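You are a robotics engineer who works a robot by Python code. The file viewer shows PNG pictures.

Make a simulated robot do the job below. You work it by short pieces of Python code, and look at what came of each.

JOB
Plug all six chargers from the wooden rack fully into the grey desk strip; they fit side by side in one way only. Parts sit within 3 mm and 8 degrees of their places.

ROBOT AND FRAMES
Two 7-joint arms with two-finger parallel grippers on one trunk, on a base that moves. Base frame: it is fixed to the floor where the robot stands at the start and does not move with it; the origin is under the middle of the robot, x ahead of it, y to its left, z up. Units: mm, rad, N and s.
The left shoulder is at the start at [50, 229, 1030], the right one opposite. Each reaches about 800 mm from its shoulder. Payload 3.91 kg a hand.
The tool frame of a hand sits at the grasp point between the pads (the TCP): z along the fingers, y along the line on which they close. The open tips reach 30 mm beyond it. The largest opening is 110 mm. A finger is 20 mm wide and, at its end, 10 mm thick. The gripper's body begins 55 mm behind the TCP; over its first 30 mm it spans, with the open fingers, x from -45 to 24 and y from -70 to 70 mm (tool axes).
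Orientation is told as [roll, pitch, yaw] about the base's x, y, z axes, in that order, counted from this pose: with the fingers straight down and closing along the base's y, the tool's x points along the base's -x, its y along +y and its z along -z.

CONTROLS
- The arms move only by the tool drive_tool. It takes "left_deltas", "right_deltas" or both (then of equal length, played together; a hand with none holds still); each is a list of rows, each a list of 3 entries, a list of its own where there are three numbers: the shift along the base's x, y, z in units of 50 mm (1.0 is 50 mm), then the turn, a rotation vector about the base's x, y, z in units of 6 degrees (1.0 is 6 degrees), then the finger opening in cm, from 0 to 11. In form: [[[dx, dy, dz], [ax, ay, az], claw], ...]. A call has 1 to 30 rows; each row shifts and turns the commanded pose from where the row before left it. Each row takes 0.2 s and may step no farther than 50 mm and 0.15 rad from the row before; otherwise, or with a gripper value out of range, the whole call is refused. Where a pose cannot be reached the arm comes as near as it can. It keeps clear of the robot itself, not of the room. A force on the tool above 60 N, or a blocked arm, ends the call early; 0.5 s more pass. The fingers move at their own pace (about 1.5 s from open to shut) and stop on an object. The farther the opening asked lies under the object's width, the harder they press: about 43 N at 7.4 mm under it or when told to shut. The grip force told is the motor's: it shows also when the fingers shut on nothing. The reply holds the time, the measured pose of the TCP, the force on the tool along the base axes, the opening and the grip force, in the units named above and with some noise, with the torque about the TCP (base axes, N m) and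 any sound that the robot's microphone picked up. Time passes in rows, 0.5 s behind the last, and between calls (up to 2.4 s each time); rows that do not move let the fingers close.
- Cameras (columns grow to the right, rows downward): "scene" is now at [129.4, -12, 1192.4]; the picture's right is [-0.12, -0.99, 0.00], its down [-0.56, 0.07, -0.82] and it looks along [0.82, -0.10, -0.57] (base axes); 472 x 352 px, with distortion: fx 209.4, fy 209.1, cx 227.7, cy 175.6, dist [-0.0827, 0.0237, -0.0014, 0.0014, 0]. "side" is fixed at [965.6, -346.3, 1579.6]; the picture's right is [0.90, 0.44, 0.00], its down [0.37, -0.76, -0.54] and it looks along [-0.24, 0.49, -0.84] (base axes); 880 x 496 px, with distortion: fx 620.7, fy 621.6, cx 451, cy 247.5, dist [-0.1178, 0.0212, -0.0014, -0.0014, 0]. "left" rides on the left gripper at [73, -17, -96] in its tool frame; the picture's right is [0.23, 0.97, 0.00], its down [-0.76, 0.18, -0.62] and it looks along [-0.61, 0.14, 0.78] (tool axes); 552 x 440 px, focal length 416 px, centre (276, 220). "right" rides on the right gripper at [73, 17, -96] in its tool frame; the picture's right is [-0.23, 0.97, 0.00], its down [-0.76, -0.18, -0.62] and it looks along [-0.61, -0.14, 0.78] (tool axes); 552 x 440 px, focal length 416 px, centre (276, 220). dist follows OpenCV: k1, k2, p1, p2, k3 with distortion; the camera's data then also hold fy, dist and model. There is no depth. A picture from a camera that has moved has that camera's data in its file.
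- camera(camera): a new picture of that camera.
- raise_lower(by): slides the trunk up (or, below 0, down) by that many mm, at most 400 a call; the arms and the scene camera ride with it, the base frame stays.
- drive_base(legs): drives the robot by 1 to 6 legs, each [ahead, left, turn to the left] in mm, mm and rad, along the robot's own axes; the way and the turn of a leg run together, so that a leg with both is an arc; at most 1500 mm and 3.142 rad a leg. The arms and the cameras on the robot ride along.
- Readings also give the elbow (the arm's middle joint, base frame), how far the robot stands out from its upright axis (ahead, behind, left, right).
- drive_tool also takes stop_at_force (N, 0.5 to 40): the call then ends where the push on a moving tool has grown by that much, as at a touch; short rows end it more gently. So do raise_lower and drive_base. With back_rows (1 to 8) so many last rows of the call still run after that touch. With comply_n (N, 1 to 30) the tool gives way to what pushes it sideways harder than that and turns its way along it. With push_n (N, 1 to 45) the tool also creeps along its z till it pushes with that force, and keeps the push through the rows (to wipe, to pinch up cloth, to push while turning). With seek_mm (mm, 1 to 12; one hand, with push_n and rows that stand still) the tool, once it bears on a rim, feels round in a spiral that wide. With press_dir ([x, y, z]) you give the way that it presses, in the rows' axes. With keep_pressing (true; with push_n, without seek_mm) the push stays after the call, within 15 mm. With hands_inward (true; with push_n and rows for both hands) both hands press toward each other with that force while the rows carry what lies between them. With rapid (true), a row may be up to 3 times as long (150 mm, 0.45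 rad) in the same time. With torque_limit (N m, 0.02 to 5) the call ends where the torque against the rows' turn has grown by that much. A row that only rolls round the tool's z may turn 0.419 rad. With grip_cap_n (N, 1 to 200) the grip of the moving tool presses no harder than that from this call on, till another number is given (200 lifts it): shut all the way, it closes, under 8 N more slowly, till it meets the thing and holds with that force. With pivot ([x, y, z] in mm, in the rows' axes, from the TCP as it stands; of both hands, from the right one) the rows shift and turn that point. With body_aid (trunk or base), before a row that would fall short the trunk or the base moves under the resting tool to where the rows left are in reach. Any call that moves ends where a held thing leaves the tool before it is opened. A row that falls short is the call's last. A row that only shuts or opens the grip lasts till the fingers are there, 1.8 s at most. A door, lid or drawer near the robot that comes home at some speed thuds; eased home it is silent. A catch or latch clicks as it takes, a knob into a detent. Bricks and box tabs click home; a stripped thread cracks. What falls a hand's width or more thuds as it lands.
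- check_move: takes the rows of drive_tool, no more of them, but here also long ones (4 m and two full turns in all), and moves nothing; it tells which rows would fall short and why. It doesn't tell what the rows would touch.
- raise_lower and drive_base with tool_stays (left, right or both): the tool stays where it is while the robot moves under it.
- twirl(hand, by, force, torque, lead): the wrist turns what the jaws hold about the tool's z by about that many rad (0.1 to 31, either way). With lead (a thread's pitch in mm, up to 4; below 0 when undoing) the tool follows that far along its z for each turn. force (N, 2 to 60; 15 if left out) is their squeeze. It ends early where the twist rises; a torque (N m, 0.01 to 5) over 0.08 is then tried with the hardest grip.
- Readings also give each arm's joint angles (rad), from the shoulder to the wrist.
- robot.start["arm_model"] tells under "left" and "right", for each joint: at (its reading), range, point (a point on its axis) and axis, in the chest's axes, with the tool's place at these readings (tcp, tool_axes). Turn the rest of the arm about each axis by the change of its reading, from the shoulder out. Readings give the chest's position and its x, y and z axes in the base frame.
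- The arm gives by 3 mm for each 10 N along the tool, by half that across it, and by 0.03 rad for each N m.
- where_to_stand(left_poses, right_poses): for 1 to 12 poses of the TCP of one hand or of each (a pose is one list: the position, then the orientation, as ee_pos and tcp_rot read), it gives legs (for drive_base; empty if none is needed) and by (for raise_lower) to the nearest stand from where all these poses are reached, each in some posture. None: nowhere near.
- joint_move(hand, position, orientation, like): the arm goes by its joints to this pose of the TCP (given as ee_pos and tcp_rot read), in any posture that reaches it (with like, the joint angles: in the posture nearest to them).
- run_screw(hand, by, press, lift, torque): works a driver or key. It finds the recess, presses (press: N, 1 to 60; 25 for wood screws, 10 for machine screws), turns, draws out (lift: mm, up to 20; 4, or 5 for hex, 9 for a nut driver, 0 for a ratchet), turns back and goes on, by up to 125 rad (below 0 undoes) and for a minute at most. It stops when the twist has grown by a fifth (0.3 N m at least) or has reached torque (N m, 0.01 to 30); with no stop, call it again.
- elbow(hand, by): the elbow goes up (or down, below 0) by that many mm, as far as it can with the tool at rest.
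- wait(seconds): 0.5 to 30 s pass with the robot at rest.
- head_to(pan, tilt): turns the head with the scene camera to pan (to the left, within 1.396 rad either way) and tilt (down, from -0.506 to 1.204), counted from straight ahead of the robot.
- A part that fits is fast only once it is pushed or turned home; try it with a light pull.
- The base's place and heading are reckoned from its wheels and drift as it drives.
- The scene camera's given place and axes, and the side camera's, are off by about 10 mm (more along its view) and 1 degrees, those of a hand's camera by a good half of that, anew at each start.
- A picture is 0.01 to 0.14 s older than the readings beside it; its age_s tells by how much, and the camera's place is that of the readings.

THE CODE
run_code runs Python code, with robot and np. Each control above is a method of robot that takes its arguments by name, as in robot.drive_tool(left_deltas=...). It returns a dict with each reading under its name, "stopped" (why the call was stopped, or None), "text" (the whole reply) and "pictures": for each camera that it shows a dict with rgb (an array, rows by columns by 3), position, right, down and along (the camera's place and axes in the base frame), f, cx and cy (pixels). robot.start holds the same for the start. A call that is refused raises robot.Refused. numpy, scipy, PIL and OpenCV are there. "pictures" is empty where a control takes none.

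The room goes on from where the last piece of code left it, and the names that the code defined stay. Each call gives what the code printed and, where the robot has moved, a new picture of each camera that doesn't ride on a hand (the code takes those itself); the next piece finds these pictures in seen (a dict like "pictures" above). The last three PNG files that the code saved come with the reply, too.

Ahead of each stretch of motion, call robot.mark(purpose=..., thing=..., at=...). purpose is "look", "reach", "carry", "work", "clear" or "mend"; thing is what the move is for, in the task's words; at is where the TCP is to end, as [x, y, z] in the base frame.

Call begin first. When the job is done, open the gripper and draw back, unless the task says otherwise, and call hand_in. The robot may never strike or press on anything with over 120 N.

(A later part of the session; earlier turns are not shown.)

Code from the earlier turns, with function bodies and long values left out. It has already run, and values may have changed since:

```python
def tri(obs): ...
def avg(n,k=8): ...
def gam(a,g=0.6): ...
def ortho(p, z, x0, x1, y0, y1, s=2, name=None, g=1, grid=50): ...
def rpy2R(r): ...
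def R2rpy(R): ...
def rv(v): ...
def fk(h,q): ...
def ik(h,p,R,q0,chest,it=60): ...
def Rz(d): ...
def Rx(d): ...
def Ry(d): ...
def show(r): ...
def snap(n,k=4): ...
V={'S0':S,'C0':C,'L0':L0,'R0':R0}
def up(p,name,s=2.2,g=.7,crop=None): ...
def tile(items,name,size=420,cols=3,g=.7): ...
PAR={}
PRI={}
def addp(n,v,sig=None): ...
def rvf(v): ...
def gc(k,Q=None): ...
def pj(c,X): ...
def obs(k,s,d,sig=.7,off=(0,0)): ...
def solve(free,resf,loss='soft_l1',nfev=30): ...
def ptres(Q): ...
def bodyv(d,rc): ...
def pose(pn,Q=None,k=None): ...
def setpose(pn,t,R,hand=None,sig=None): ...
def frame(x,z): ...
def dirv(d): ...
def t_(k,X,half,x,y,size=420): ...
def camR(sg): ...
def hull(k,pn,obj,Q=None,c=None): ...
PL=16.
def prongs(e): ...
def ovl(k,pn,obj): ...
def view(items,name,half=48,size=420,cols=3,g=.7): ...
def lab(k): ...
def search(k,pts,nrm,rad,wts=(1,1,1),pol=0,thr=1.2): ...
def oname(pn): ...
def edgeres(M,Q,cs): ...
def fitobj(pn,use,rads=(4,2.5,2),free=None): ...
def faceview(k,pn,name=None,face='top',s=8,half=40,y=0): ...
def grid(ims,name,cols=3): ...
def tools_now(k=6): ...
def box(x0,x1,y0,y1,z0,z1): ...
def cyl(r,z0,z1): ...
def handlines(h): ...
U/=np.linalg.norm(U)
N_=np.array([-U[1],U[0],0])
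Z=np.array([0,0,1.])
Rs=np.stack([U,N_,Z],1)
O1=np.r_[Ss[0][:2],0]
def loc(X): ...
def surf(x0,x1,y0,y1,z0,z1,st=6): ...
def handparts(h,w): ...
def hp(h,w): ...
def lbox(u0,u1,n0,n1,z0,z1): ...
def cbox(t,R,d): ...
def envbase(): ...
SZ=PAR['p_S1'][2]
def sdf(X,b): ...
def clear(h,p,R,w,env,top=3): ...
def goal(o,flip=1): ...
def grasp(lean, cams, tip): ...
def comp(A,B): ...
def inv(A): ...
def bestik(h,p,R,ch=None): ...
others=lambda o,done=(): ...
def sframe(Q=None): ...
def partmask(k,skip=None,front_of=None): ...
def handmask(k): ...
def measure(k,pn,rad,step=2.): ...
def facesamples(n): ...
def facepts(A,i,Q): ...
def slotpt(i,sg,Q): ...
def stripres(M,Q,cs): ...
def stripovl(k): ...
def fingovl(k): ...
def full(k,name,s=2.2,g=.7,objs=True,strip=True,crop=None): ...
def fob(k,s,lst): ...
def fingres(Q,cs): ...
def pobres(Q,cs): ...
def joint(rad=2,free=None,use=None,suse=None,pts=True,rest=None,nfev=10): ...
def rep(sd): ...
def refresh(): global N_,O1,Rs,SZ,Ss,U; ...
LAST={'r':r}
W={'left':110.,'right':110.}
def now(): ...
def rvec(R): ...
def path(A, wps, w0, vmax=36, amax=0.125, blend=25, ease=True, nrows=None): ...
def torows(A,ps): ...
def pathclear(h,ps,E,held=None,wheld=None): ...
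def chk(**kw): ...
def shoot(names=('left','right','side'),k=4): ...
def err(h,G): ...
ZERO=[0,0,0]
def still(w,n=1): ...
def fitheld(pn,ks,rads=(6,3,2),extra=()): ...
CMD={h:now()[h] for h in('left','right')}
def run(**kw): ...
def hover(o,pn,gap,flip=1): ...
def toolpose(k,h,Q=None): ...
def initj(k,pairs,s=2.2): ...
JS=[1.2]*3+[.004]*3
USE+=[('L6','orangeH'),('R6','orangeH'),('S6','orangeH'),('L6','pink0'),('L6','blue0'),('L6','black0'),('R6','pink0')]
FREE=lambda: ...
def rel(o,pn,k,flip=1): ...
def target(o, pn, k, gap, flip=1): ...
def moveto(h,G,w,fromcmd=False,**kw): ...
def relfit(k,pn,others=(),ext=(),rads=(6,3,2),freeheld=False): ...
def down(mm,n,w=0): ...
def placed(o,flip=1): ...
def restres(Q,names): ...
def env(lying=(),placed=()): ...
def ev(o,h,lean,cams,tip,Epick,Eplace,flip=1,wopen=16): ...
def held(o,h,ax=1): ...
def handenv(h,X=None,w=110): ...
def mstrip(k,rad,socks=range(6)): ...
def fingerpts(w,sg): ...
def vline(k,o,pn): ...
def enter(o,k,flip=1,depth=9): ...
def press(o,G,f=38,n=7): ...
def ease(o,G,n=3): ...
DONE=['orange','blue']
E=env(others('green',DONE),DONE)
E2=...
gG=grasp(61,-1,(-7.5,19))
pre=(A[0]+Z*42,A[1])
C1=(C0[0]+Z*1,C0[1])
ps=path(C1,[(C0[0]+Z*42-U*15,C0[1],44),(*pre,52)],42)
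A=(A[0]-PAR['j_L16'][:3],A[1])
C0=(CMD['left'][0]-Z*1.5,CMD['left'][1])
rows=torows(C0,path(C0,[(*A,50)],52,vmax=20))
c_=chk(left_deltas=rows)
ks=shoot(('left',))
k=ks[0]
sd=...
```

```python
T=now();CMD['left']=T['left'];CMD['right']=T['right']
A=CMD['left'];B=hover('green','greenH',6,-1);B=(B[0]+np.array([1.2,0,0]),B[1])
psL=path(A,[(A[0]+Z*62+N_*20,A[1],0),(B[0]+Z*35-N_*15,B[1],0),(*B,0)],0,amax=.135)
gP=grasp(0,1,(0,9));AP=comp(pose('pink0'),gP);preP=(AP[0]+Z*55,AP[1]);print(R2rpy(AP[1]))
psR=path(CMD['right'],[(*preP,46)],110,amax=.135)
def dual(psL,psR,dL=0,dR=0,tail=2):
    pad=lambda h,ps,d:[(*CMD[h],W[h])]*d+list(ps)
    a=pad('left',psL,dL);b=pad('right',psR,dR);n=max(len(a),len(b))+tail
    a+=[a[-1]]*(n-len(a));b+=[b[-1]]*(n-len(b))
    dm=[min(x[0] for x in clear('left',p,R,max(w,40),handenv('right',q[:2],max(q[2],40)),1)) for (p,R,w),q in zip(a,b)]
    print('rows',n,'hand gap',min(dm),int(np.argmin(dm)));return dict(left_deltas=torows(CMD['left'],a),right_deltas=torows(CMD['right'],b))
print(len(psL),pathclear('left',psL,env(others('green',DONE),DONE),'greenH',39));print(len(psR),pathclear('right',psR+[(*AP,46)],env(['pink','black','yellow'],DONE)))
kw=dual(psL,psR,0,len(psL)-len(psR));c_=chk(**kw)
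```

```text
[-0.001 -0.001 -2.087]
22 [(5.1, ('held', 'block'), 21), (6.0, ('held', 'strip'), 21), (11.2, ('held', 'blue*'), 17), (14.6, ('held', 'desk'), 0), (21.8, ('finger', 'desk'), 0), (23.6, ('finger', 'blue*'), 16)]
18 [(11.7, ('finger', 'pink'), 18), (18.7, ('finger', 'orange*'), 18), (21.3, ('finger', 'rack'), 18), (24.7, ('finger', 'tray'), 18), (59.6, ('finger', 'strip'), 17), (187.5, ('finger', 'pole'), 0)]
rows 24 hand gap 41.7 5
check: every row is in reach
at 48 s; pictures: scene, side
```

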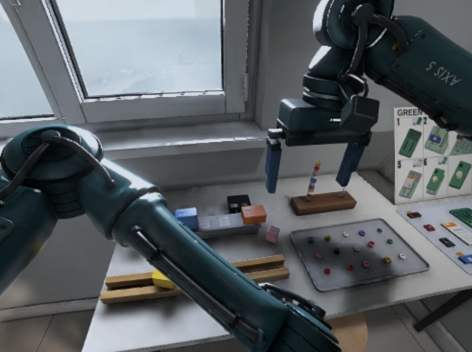

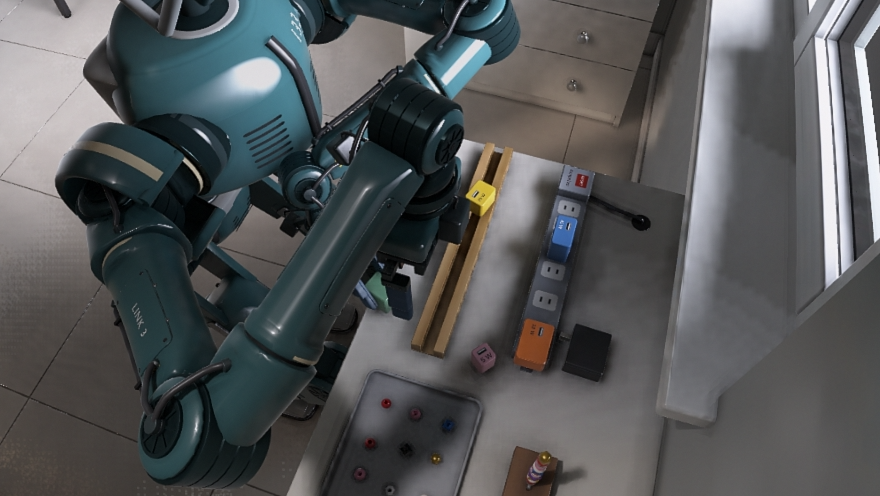

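```python
psL=path(A,[(A[0]+Z*62+N_*20,A[1],0),(B[0]+Z*38-N_*15-U*12,B[1],0),(*B,0)],0,amax=.135)
print(pathclear('left',psL,env(others('green',DONE),DONE),'greenH',39))
kw=dual(psL,psR,0,len(psL)-len(psR)+1,1);c_=chk(**kw);assert 'every row' in c_['text']
robot.mark(purpose='carry',thing='green charger',at=hover('green','greenH',-PL,-1)[0].round().tolist())
r=run(**kw);err('left',B);err('right',preP)
ks=shoot(('left','side','right'));k=ks[0];V[k]['fmask']=False
full(k,'a.png',g=.7);full(ks[1],'b.png',s=7,crop=(520,130,630,280));full(ks[2],'c.png')
```

```text
[(5.1, ('held', 'block'), 21), (6.0, ('held', 'strip'), 21), (14.7, ('held', 'desk'), 0), (18.0, ('held', 'blue*'), 17), (21.9, ('finger', 'desk'), 0), (25.3, ('finger', 'block'), 21)]
rows 24 hand gap 36.2 5
check: every row is in reach
stopped None t 53.1
left [888.6, 280.7, 844.3] [0.009, 1.066, 1.733] F [-1.2, 0.0, -0.8] T [0.01, 0.01, 0.01] w 35.4 43.1 q [1.22, 0.866, -1.339, 1.485, 2.356, -1.012, 1.848]
right [873.2, -25.7, 870.5] [0.001, -0.002, -2.086] F [0.9, 1.0, -0.2] T [0.01, 0.01, 0.01] w 45.8 0.1 q [1.812, 0.716, -1.778, 1.791, -1.405, 1.489, 0.134]
base [397.8, 80.7, 0.137] chest [397.5, 77.9, 1026.8]
left pose err [ 1.66  0.1  -2.01] [-0.13  0.16 -0.14]
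right pose err [-0.56  0.69 -0.57] [-0.21 -0.08 -0.04]
['L18', 'S18', 'R18']
at 53 s; pictures: scene, side, a.png, b.png, c.png
```

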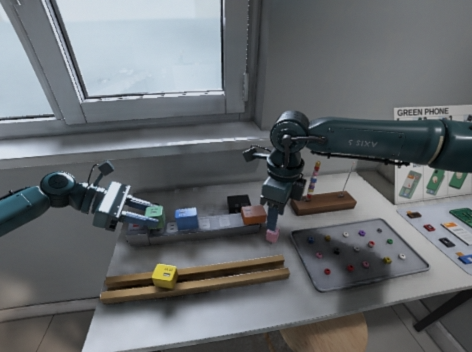

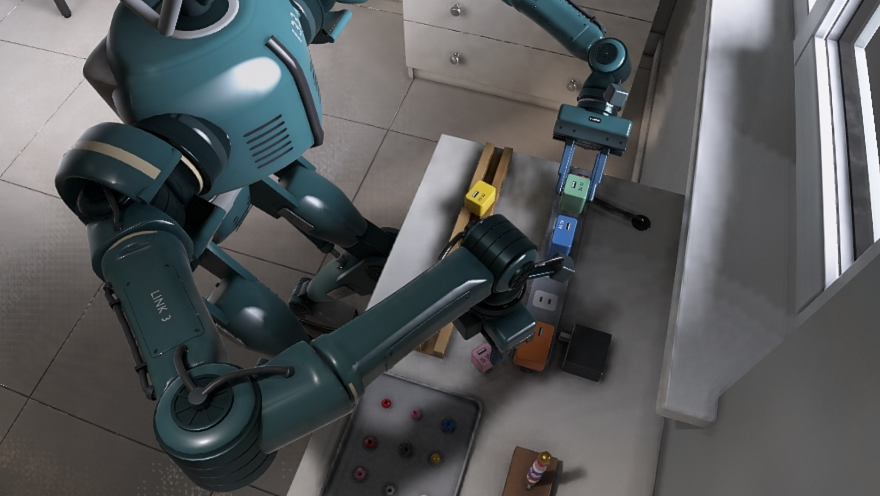

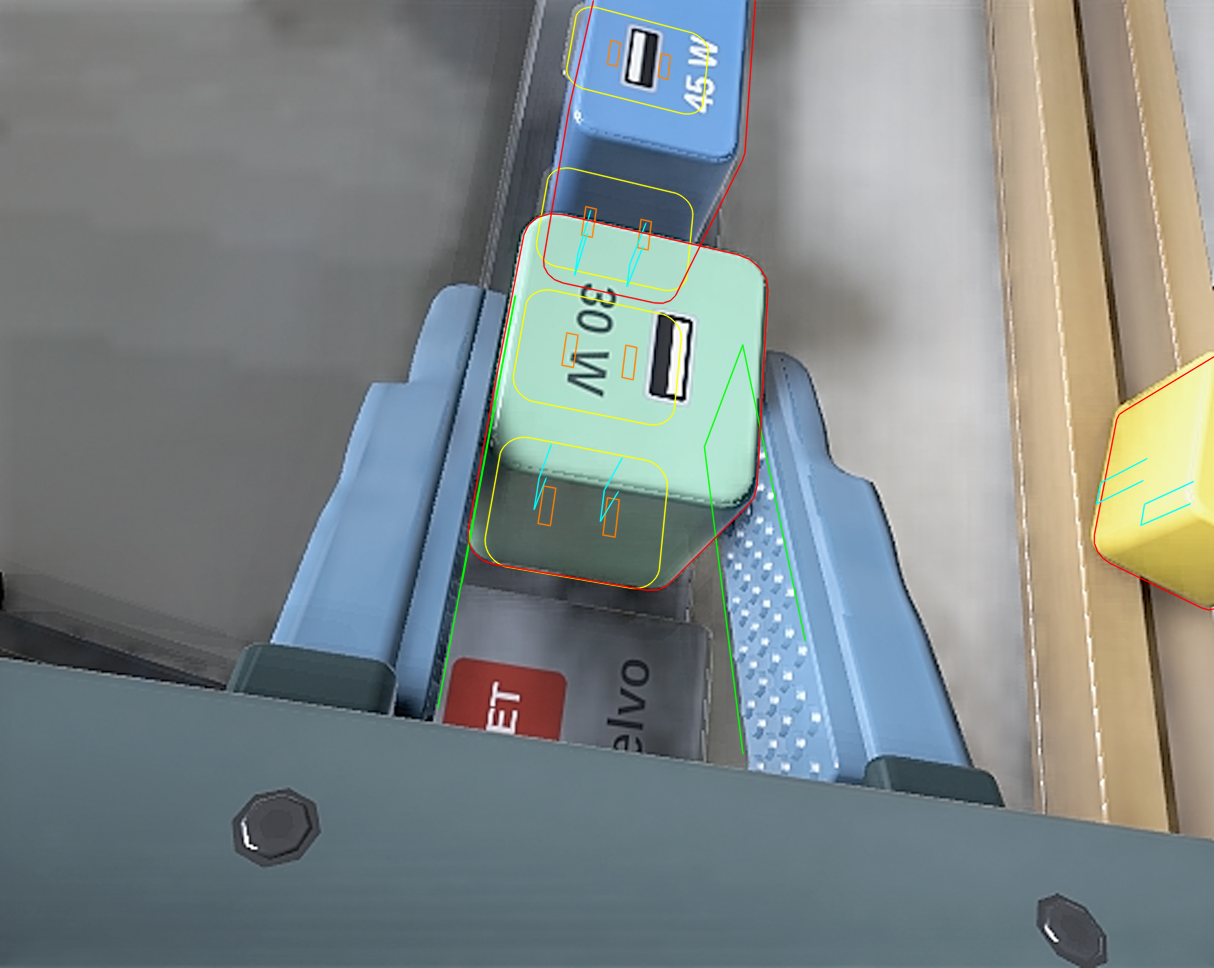

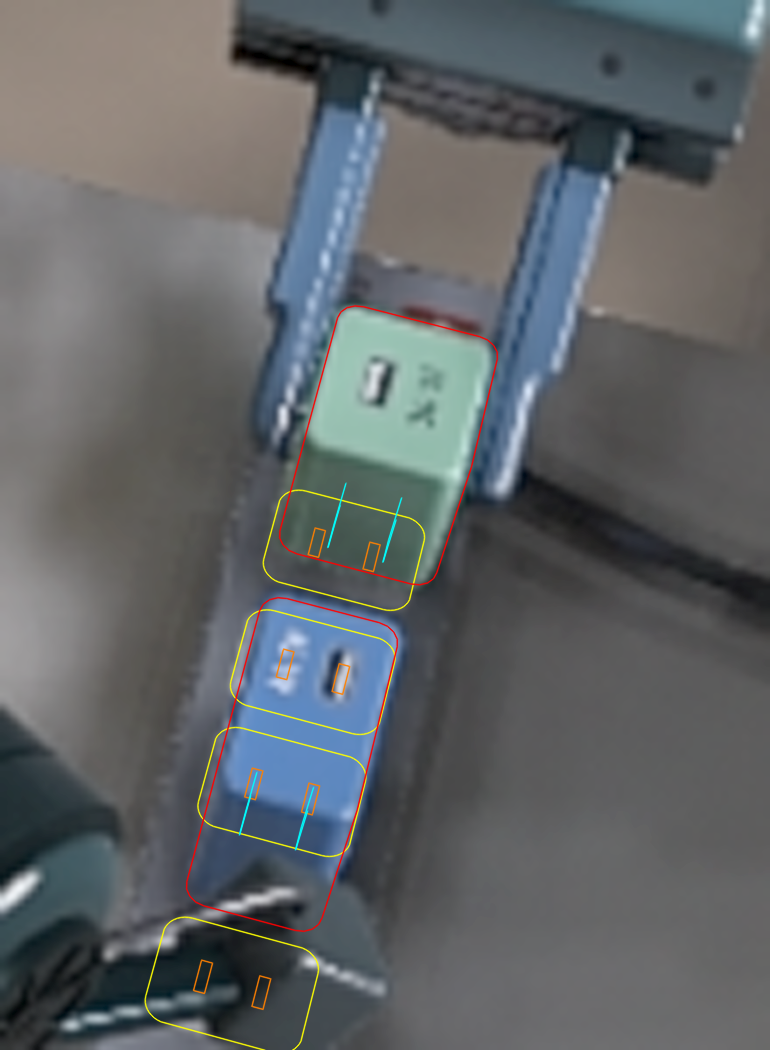

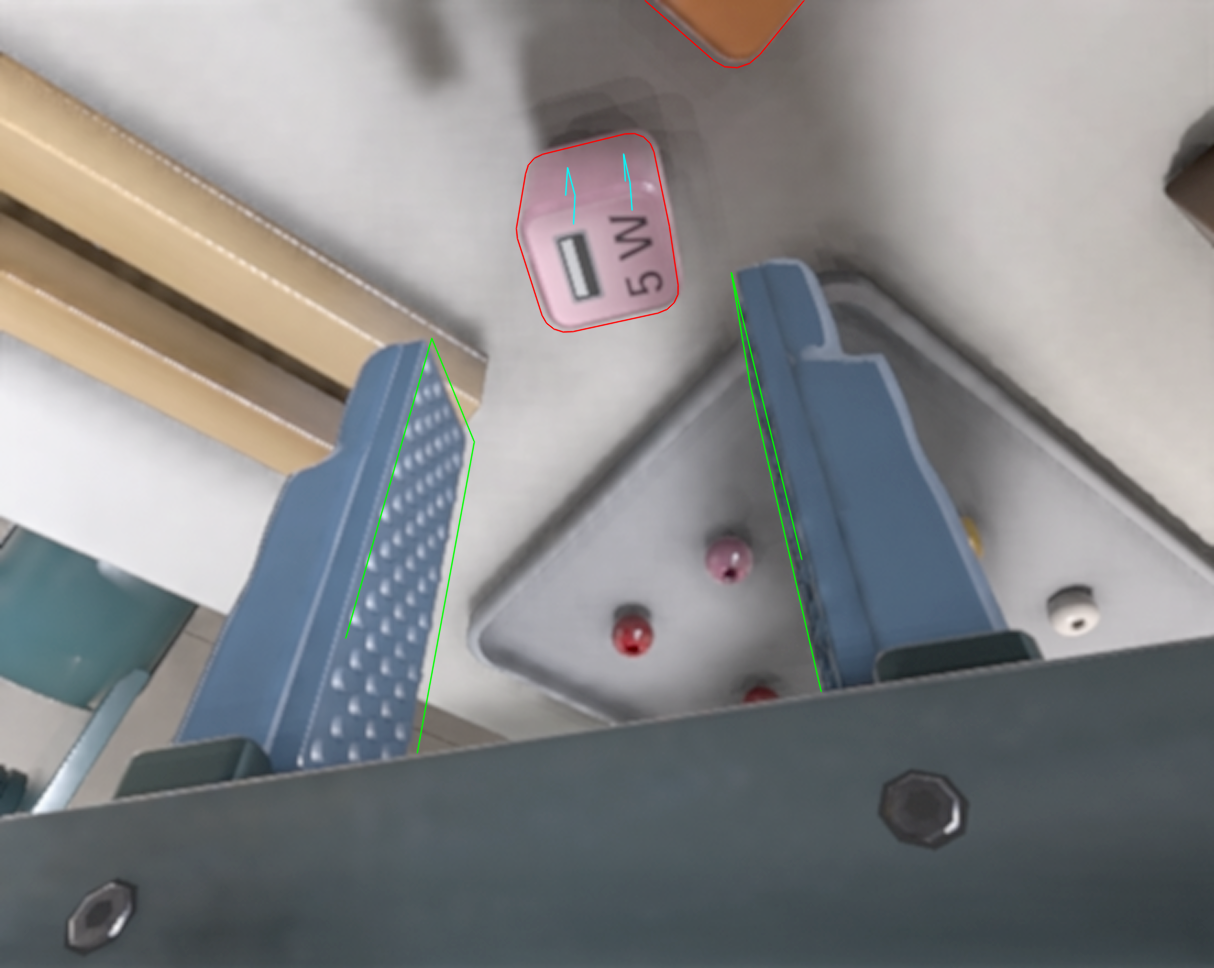

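```python
r=robot.wait(seconds=0.5);LAST['r']=r;err('left',B);err('right',preP)
ks=shoot(('left','side','right'));k=ks[0];V[k]['fmask']=False;PRI['j_'+k]=(np.zeros(6),np.array(JS))
for rad in(6,3,2): sd=joint(rad,free=['greenH','j_'+k],use=[('L17','greenH'),(k,'greenH'),(ks[1],'greenH'),(k,'yellow0'),(k,'blue1')],suse=[k],pts=False,rest=['greenH'])
rep(sd);rel('green','greenH',k,-1)
c=gc(k);blk=[(pj(c,np.array([O1+Rs@np.array(q) for q in [(u,-25,z),(u,25,z)]])),(0,255,0)) for u,z in((-21.5,SZ),(-21.5,SZ+16.5))]+[(pj(c,np.array([O1+Rs@np.array(q) for q in [(-21,n,SZ),(100,n,SZ)]])),(0,255,0)) for n in(-25,25)]
t,R=pose('greenH',None,k);tile([(c,t+R[:,2]*20,60,ovl(k,'greenH','green')+ovl(k,'blue1','blue')+stripovl(k)+blk)],'a.png',1100,1)
full(ks[1],'b.png',s=7,crop=(520,150,630,280))
```

```text
left pose err [ 1.68  0.09 -1.91] [-0.13  0.15 -0.15]
right pose err [-0.52  0.67 -0.28] [-0.2  -0.08 -0.01]
['L19', 'S19', 'R19']
[('L17', 'greenH', 162, 0.49), ('L19', 'greenH', 161, 0.37), ('S19', 'greenH', 29, 0.26), ('L19', 'yellow0', 58, 0.24), ('L19', 'blue1', 67, 0.19), ('L19', 'strip', 2, 0, 0.17)]
greenH [-20.805  -0.465  32.668   0.006   0.006  -0.003] [0.2 0.1 0.2]
j_L19 [-1.617  0.067 -0.206  0.001 -0.003 -0.002] [0.4 0.5 0.5]
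tips-socket (u,n,z) [0.47 1.41 3.54] rot about u,n,z [-0.11 -0.37  0.07]
at 54 s; pictures: scene, side, a.png, b.png
```

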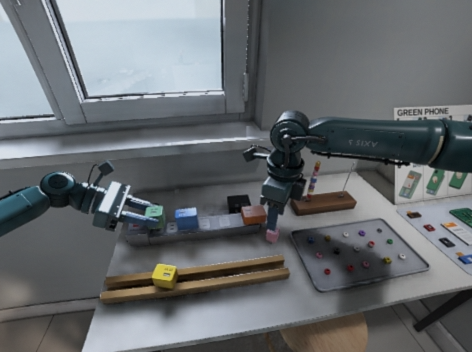

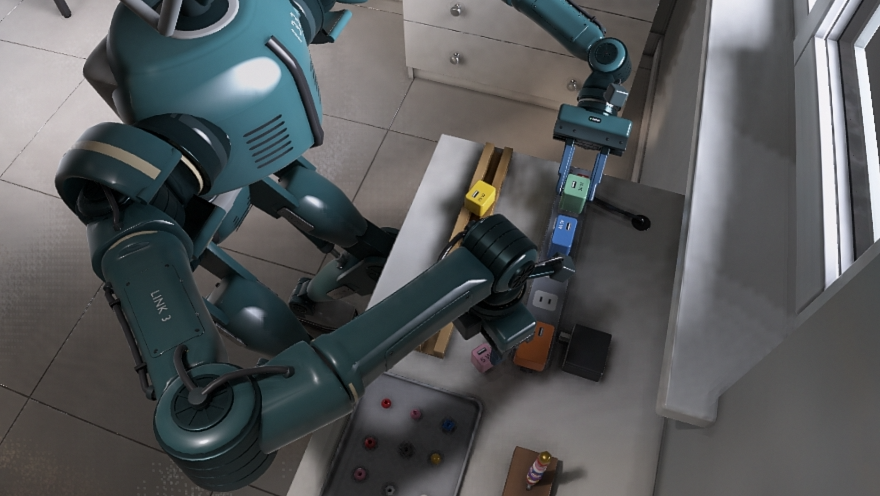

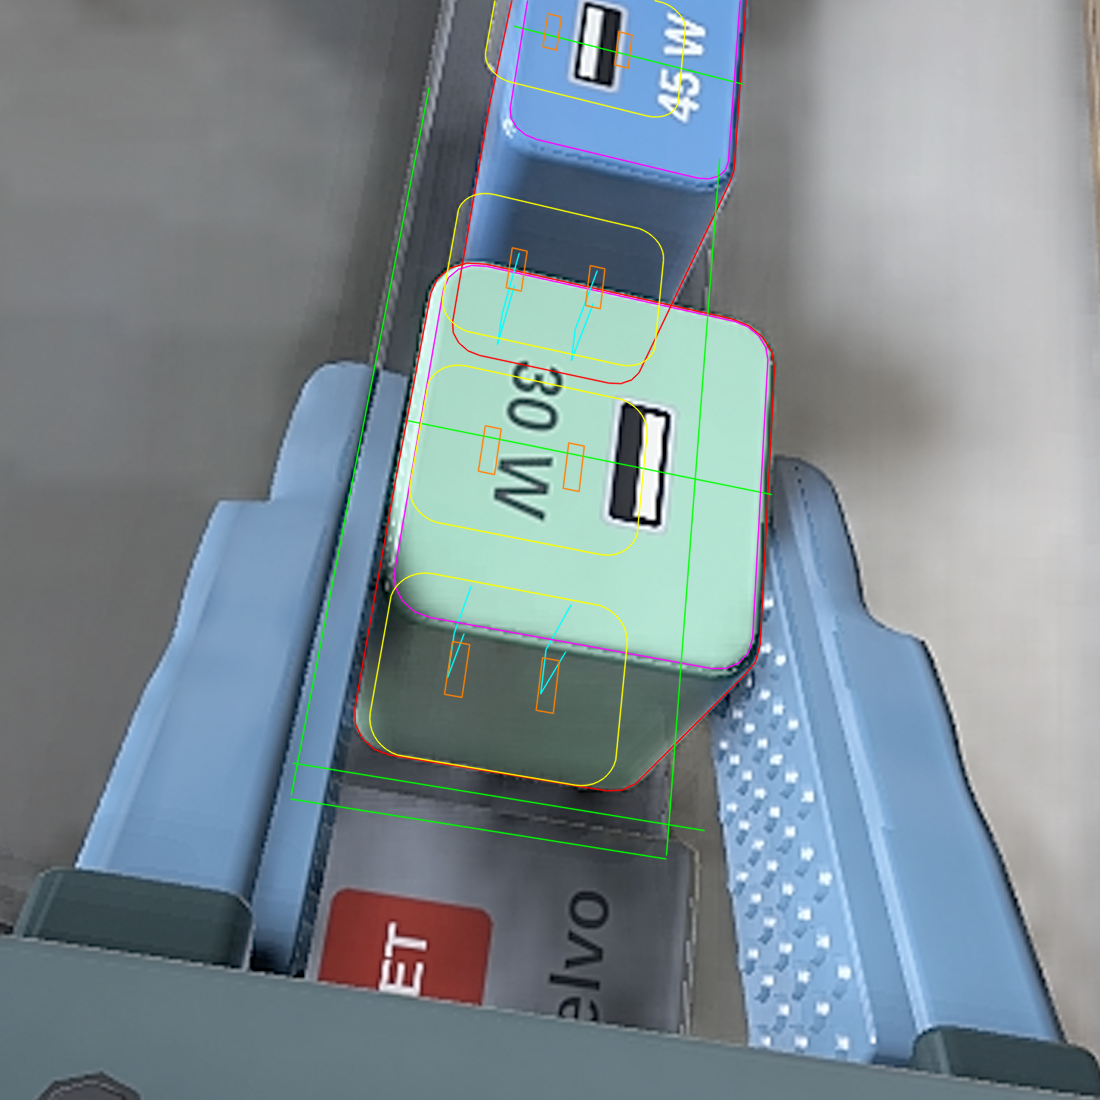

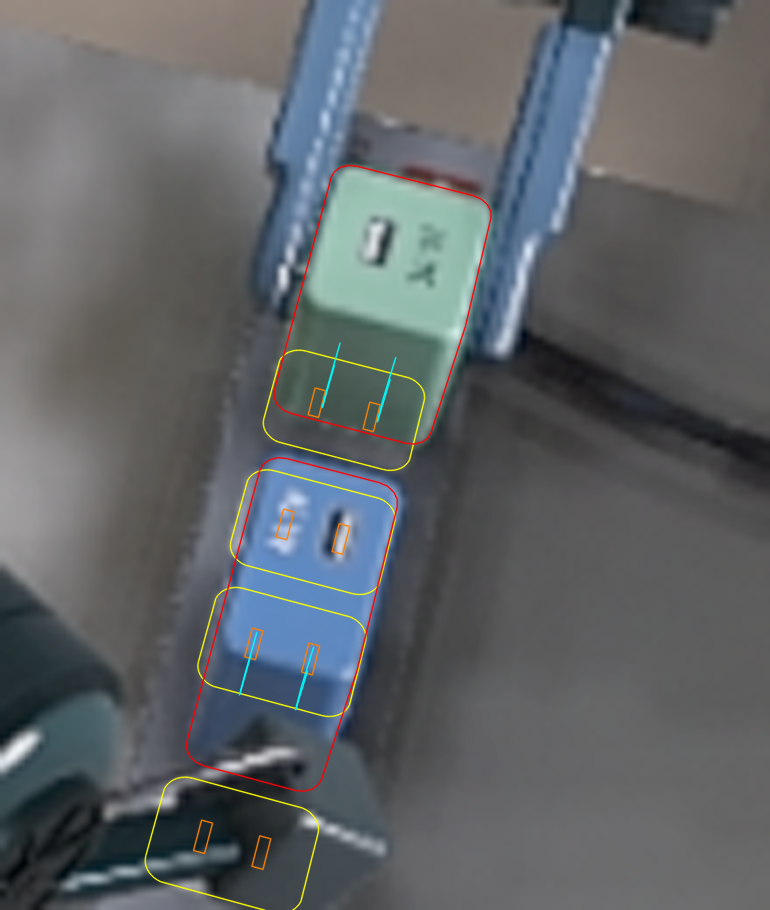

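```python
CMD['left']=now()['left'];kh=k
G,d,r=enter('green',kh,-1)
if d>4.5: d,r=press('green',G,n=8)
ks=shoot(('left','side'));k=ks[0];V[k]['fmask']=False;PAR['j_'+k]=PAR['j_'+kh].copy()
relfit(k,'greenH',['yellow0','blue1'],[ks[1]],rads=(7,4,2),freeheld=True);rel('green','greenH',k,-1);full(k,'a.png',g=.8)
```

```text
stopped None t 55.2
left [886.2, 281.3, 836.2] [0.004, 1.071, 1.731] F [1.3, -0.9, 5.6] T [-0.05, -0.07, 0.02] w 35.4 42.6 q [1.201, 0.866, -1.335, 1.485, 2.354, -1.0, 1.833]
right [873.0, -25.9, 870.9] [0.001, -0.002, -2.086] F [1.1, 0.7, -0.3] T [0.01, -0.02, -0.03] w 45.8 0.1 q [1.812, 0.716, -1.777, 1.791, -1.405, 1.489, 0.133]
base [397.8, 80.7, 0.137] chest [397.2, 77.8, 1026.9]
depth 3.77
['L20', 'S20']
[('L20', 'greenH', 167, 0.42), ('L20', 'yellow0', 52, 0.24), ('L20', 'blue1', 68, 0.23), ('S20', 'greenH', 21, 0.1), ('L20', 'strip', 2, 0, 0.13)]
j_L20 [-0.999 -0.441 -0.285  0.    -0.004 -0.003] [0.3 0.5 0.5]
greenH [-20.768  -0.999  32.858  -0.001   0.012   0.007] [0.2 0.1 0.2]
tips-socket (u,n,z) [ 0.58  1.11 -3.72] rot about u,n,z [ 0.52 -0.83 -0.44]
at 55 s; pictures: scene, side, a.png
```

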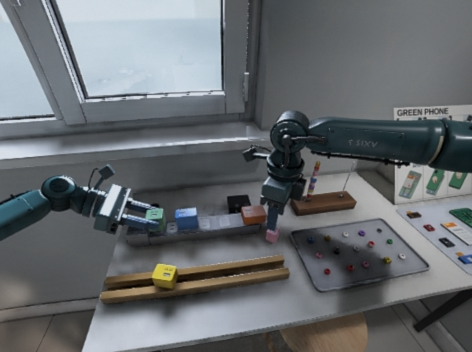

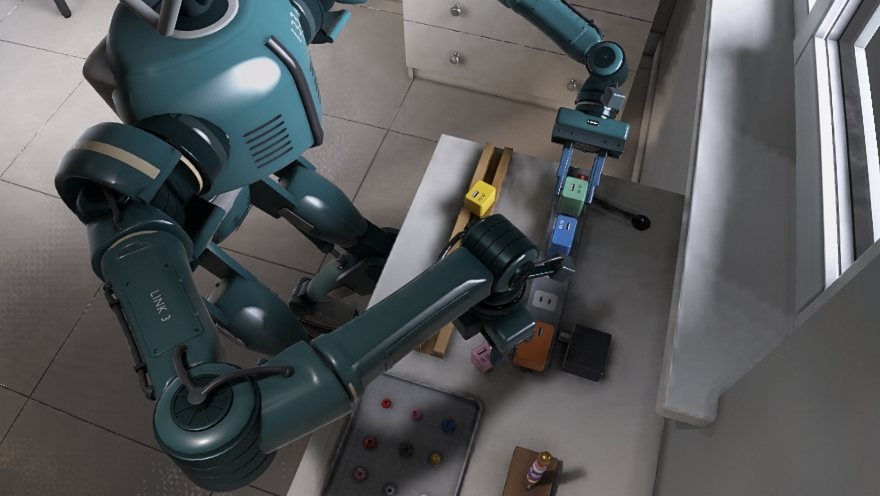

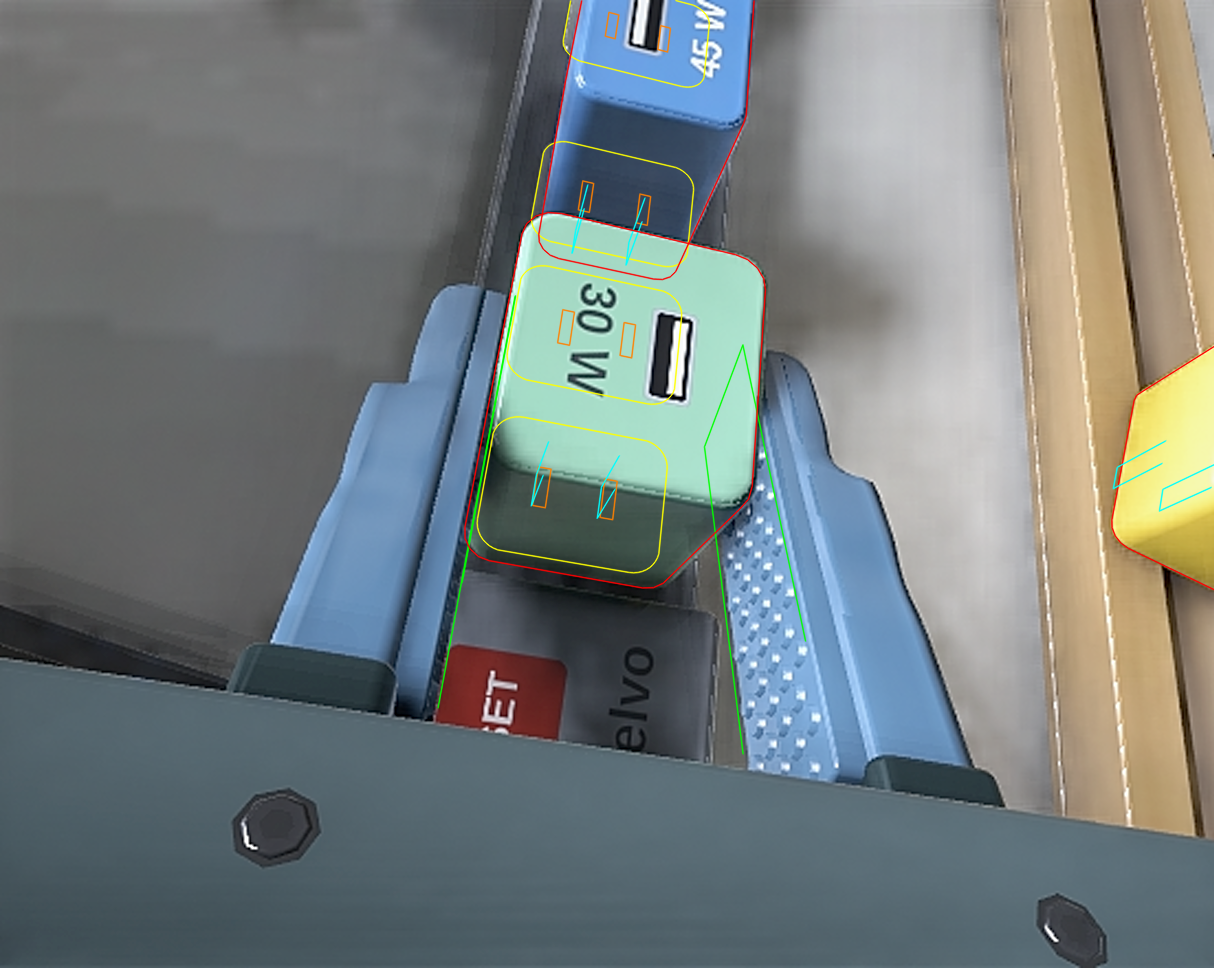

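```python
d,r=press('green',G,n=9)
ks=shoot(('left','side'));k=ks[0];V[k]['fmask']=False;PAR['j_'+k]=PAR['j_'+kh].copy()
relfit(k,'greenH',['yellow0','blue1'],[ks[1]],rads=(7,4,2),freeheld=True);rel('green','greenH',k,-1);full(k,'a.png',g=.8)
```

```text
stopped None t 57.2
left [887.5, 281.8, 825.6] [-0.011, 1.087, 1.719] F [-4.0, 0.9, 38.6] T [-0.14, 0.2, 0.02] w 35.4 43.2 q [1.159, 0.855, -1.319, 1.457, 2.367, -1.0, 1.785]
right [871.4, -26.6, 870.8] [0.002, 0.0, -2.086] F [-0.2, 0.3, 0.2] T [0.08, -0.01, -0.04] w 45.8 0.1 q [1.81, 0.716, -1.778, 1.791, -1.407, 1.489, 0.133]
base [397.8, 80.7, 0.137] chest [394.9, 77.5, 1026.8]
  >> heard: snap
depth 15.77
['L21', 'S21']
[('L21', 'greenH', 160, 0.56), ('L21', 'yellow0', 38, 0.19), ('L21', 'blue1', 67, 0.2), ('S21', 'greenH', 15, 0.34), ('L21', 'strip', 1, 0, 0.13)]
j_L21 [-2.19   0.171  0.235  0.001 -0.002 -0.005] [0.4 0.5 0.5]
greenH [-19.966  -1.136  34.374   0.004   0.074   0.01 ] [0.2 0.1 0.2]
tips-socket (u,n,z) [  3.75   1.64 -14.8 ] rot about u,n,z [ 1.12 -5.42 -0.39]
at 57 s; pictures: scene, side, a.png
```

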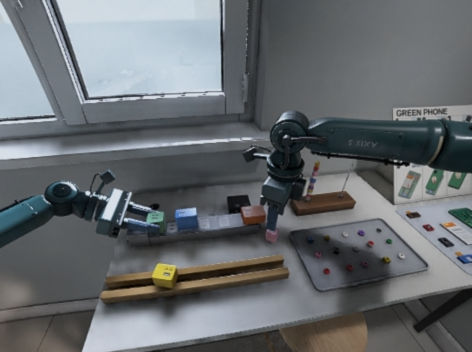

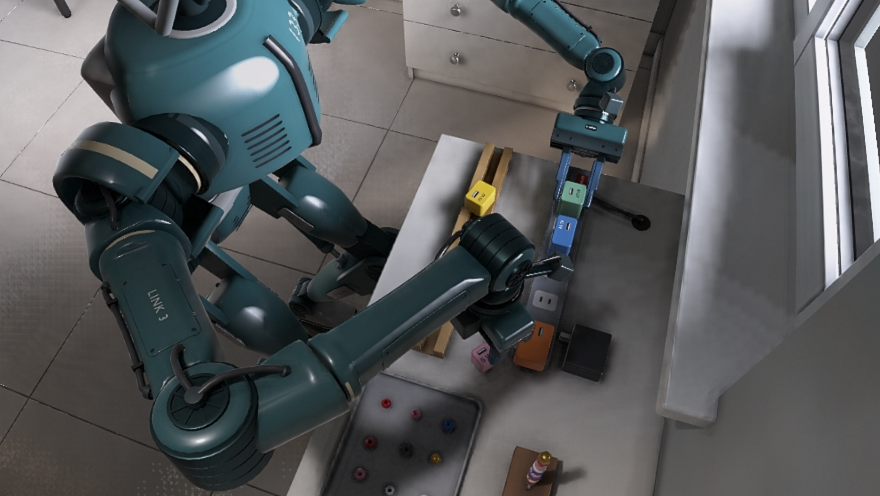

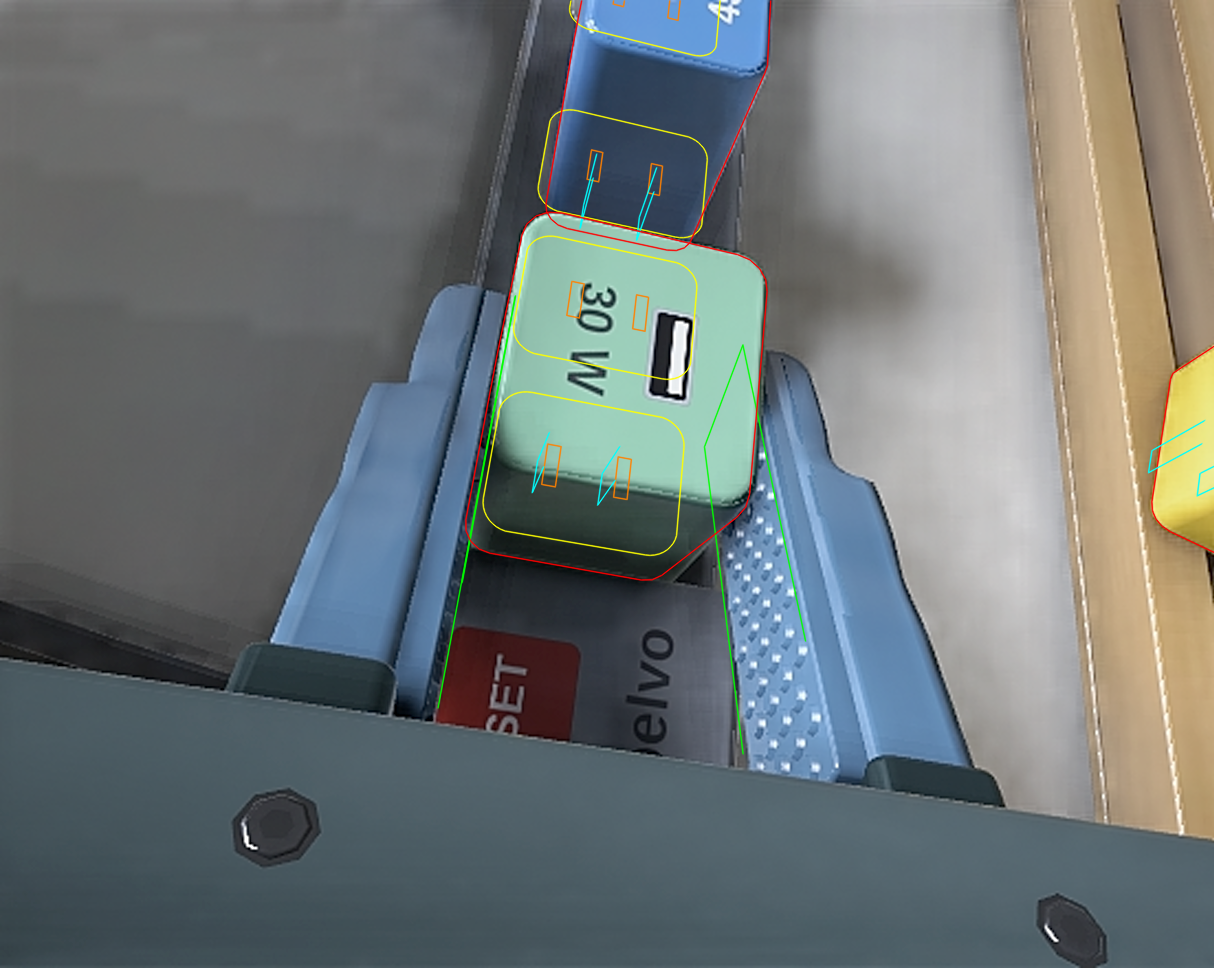

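```python
ease('green',G);placed('green',-1);DONE.append('green')
PRI['j_R19']=(np.zeros(6),np.array(JS))
for rad in(4,2): sd=joint(rad,free=['j_R19','d_pink'],use=[('R19','pink0'),('R19','orange1'),('L6','pink0'),('R2','pink0'),('S0','pink0'),('L7','pink0'),('L10','pink0')],suse=[],pts=False,rest=['pink0'])
rep(sd)
CMD['right']=V['R19']['tool']['right']
AP=comp(comp(pose('pink0'),gP),comp(inv(toolpose('R19','right')),V['R19']['tool']['right']));print(AP[0],CMD['right'][0])
gY=grasp(0,1,(5,9));AY=comp(pose('yellow0'),gY);print(R2rpy(AY[1]),AY[0])
C0=CMD['left'];waitL=(np.array([765,385,900.]),AY[1])
psL=[(C0[0]+Z,C0[1],47)]+path((C0[0]+Z,C0[1]),[(C0[0]+Z*42-U*22,C0[1],48),(*waitL,52)],47)
psR=path(CMD['right'],[(*AP,42)],46,vmax=14);psR+=[psR[-1]]*2+[(*AP,w) for w in(32,22,12,0,0)]
print(len(psL),pathclear('left',psL,env(['pink','black','yellow'],DONE)));print(len(psR),pathclear('right',psR[:6],env(['pink','black','yellow'],DONE)))
kw=dual(psL,psR,0,0,1);c_=chk(**kw);assert 'every row' in c_['text']
robot.mark(purpose='reach',thing='pink charger',at=AP[0].round().tolist())
r=run(**kw,grip_cap_n=200);err('left',waitL);err('right',AP)
held('pink','right')
ks=shoot(('right','side'));k=ks[0];V[k]['fmask']=False
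for rad in(6,3,2): sd=joint(rad,free=['pinkH'],use=[(k,'pinkH')],suse=[],pts=False,rest=['pinkH'])
rep(sd);full(k,'a.png',g=.7);full(ks[1],'b.png',s=7,crop=(520,150,630,280))
```

```text
stopped None t 58.1
left [885.8, 280.0, 826.5] [0.002, 1.068, 1.731] F [1.3, -1.1, 1.7] T [-0.19, -0.17, 0.04] w 35.4 43.1 q [1.171, 0.859, -1.323, 1.475, 2.344, -0.997, 1.815]
right [873.0, -26.6, 871.0] [0.001, -0.002, -2.086] F [0.0, 0.4, -0.4] T [0.03, 0.02, 0.0] w 45.8 0.0 q [1.813, 0.716, -1.777, 1.789, -1.403, 1.491, 0.133]
base [397.9, 80.7, 0.136] chest [397.8, 78.6, 1027.2]
[('R19', 'pink0', 91, 0.16), ('R19', 'orange1', 26, 0.28), ('L6', 'pink0', 97, 0.19), ('R2', 'pink0', 47, 0.19), ('S0', 'pink0', 42, 0.16), ('L7', 'pink0', 105, 0.25), ('L10', 'pink0', 101, 0.19)]
j_R19 [-1.235 -0.576 -0.058  0.001 -0.001 -0.002] [0.5 0.5 0.6]
d_pink [25.618 26.725 29.268] [0.17 0.1  0.07]
[874.926 -25.883 815.835] [873.109 -25.589 870.412]
[-0.     0.     1.443] [756.241 206.148 822.456]
13 [(6.7, ('finger', 'green*'), 0), (6.9, ('finger', 'block'), 0), (11.1, ('finger', 'strip'), 0), (15.5, ('body', 'block'), 0), (61.9, ('finger', 'cable'), 3), (71.9, ('finger', 'rack'), 7)]
13 [(8.7, ('finger', 'pink'), 5), (17.6, ('finger', 'orange*'), 5), (24.2, ('finger', 'rack'), 5), (25.2, ('finger', 'desk'), 5), (28.7, ('finger', 'tray'), 4), (33.0, ('finger', 'strip'), 3)]
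rows 14 hand gap 217.1 2
check: every row is in reach
stopped None t 61.2
left [764.1, 384.3, 900.1] [-0.005, -0.001, 1.446] F [0.0, 0.6, 0.4] T [0.0, -0.02, 0.01] w 51.3 0.1 q [1.717, 1.049, -1.543, 2.005, 1.7, -1.676, 2.269]
right [875.8, -25.5, 816.9] [-0.004, -0.001, -2.086] F [-0.3, -1.1, 0.3] T [-0.01, 0.01, 0.0] w 26.0 42.1 q [1.712, 0.709, -1.826, 1.778, -1.496, 1.391, 0.133]
base [397.8, 80.7, 0.137] chest [397.1, 77.7, 1028.8]
left pose err [-0.21  1.25  0.99] [-0.05 -0.21  0.11]
right pose err [ 1.   -0.09  1.09] [ 0.16  0.11 -0.03]
['R22', 'S22']
[('R22', 'pinkH', 104, 0.43)]
pinkH [-1.284 -0.485 41.293  0.008  0.064  0.005] [0.2 0.1 0.5]
at 61 s; pictures: scene, side, a.png, b.png
```

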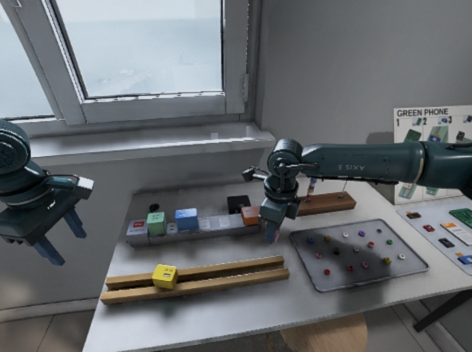

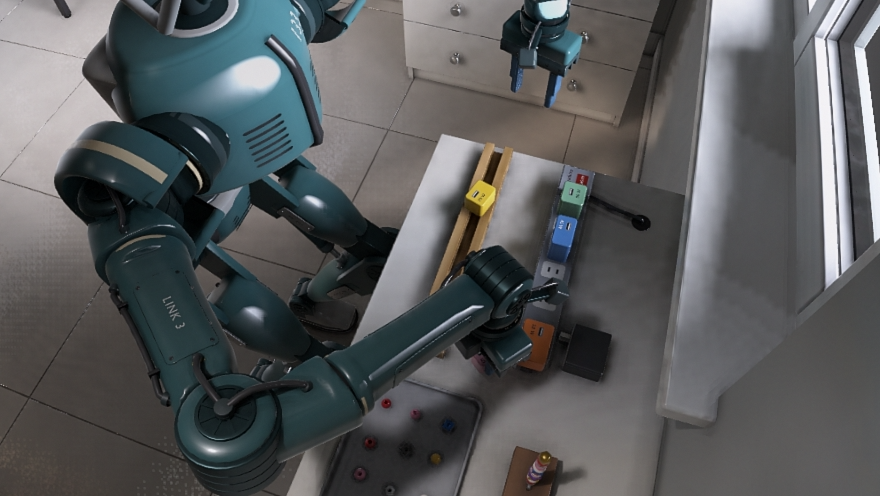

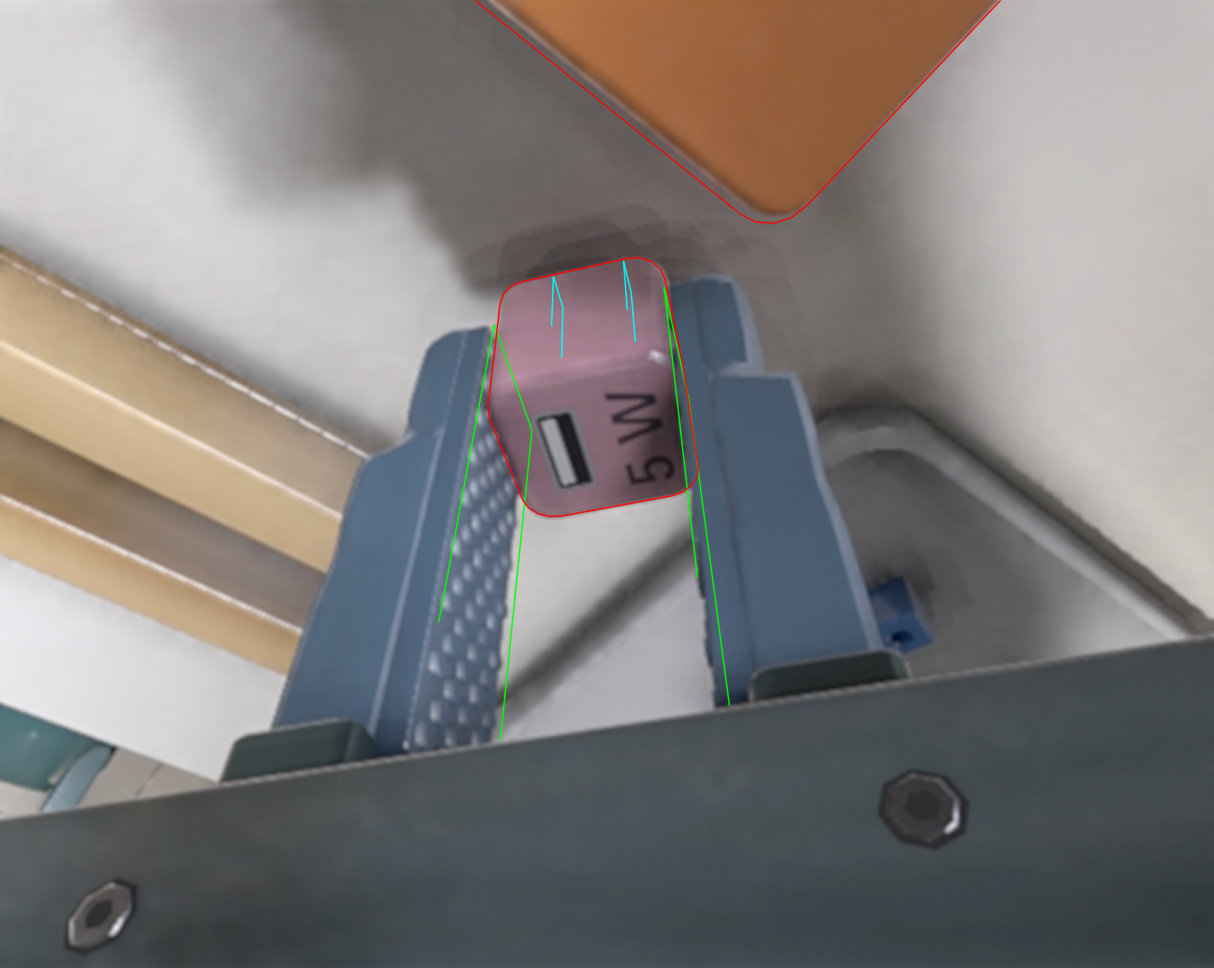

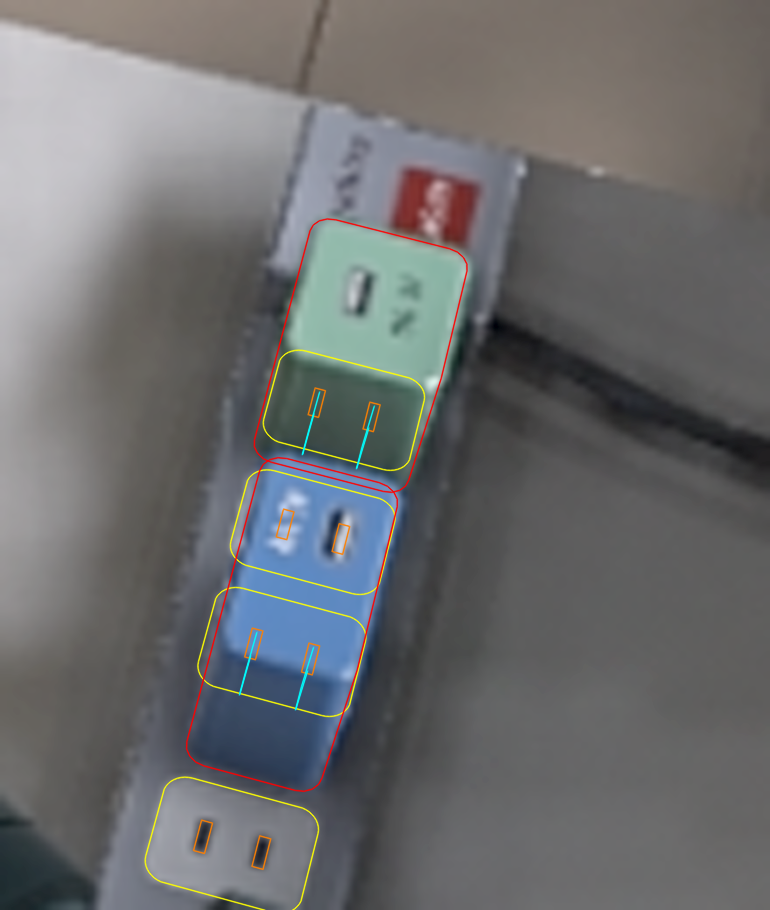

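```python
V['R22']['excl']=[np.array([[655,300],[720,290],[730,480],[675,480]])/2.2]
PRI['pinkH']=(np.array([0,0,40,0,0,0.]),np.array([5,5,5,.01,.008,.01]));PAR['pinkH'][3:]=0;PRI['j_R22']=(np.zeros(6),np.array(JS))
for rad in(4,2,2): sd=joint(rad,free=['pinkH'],use=[('R22','pinkH')],suse=[],pts=False,rest=['pinkH'])
rep(sd);print(pose('pinkH')[1])
T=now();CMD['left']=T['left'];CMD['right']=T['right'];A=CMD['right'];B=hover('pink','pinkH',35,-1)
ps=path(A,[(A[0]+Z*75,A[1],0),(B[0]+Z*22-N_*12,B[1],0),(*B,0)],0,blend=20);E=env(['black','yellow'],DONE);E.update(handenv('left',w=52))
print(len(ps),pathclear('right',ps,E,'pinkH',30));rows=torows(A,ps)+still(0,2);c_=chk(right_deltas=rows+down(52,2));assert 'every row' in c_['text']
print(clear('right',*hover('pink','pinkH',-PL,-1),38,E,5))
robot.mark(purpose='carry',thing='pink charger',at=hover('pink','pinkH',-PL,-1)[0].round().tolist())
r=run(right_deltas=rows);err('right',B)
ks=shoot(('right','side','scene'));k=ks[0];V[k]['fmask']=False;V[k]['excl']=V['R22']['excl']
full(k,'a.png',g=.7);full(ks[2],'b.png',s=10,crop=(120,160,230,260))
```

```text
[('R22', 'pinkH', 90, 0.24)]
pinkH [-0.946  0.146 39.59   0.006  0.002 -0.002] [0.2 0.1 0.4]
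[[ 1.    -0.001 -0.002]
 [-0.001 -1.     0.003]
 [-0.002 -0.003 -1.   ]]
12 [(6.3, ('held', 'blue*'), 11), (10.6, ('held', 'green*'), 11), (14.1, ('held', 'desk'), 0), (16.6, ('finger', 'blue*'), 11), (17.4, ('finger', 'orange*'), 0), (20.2, ('finger', 'green*'), 11)]
check: every row is in reach
[(3.8, 'finger', 'green*'), (7.2, 'finger', 'blue*'), (9.5, 'finger', 'strip'), (39.5, 'finger', 'desk'), (44.9, 'finger', 'block')]
stopped None t 64.3
left [764.3, 384.1, 900.1] [-0.005, 0.001, 1.444] F [-0.6, -0.4, -0.2] T [-0.01, -0.03, 0.0] w 51.3 0.1 q [1.724, 1.047, -1.539, 2.002, 1.709, -1.682, 2.269]
right [894.0, 228.1, 878.6] [0.006, 0.0, -1.407] F [-0.3, -0.5, -0.1] T [-0.01, 0.01, 0.03] w 26.0 42.5 q [1.726, -0.11, -1.681, 0.981, -1.377, 1.55, -0.515]
base [397.8, 80.7, 0.137] chest [396.9, 77.6, 1025.2]
right pose err [-0.88 -0.72 -2.94] [ 0.16 -0.01  0.15]
['R23', 'S23', 'C23']
at 64 s; pictures: scene, side, a.png, b.png
```

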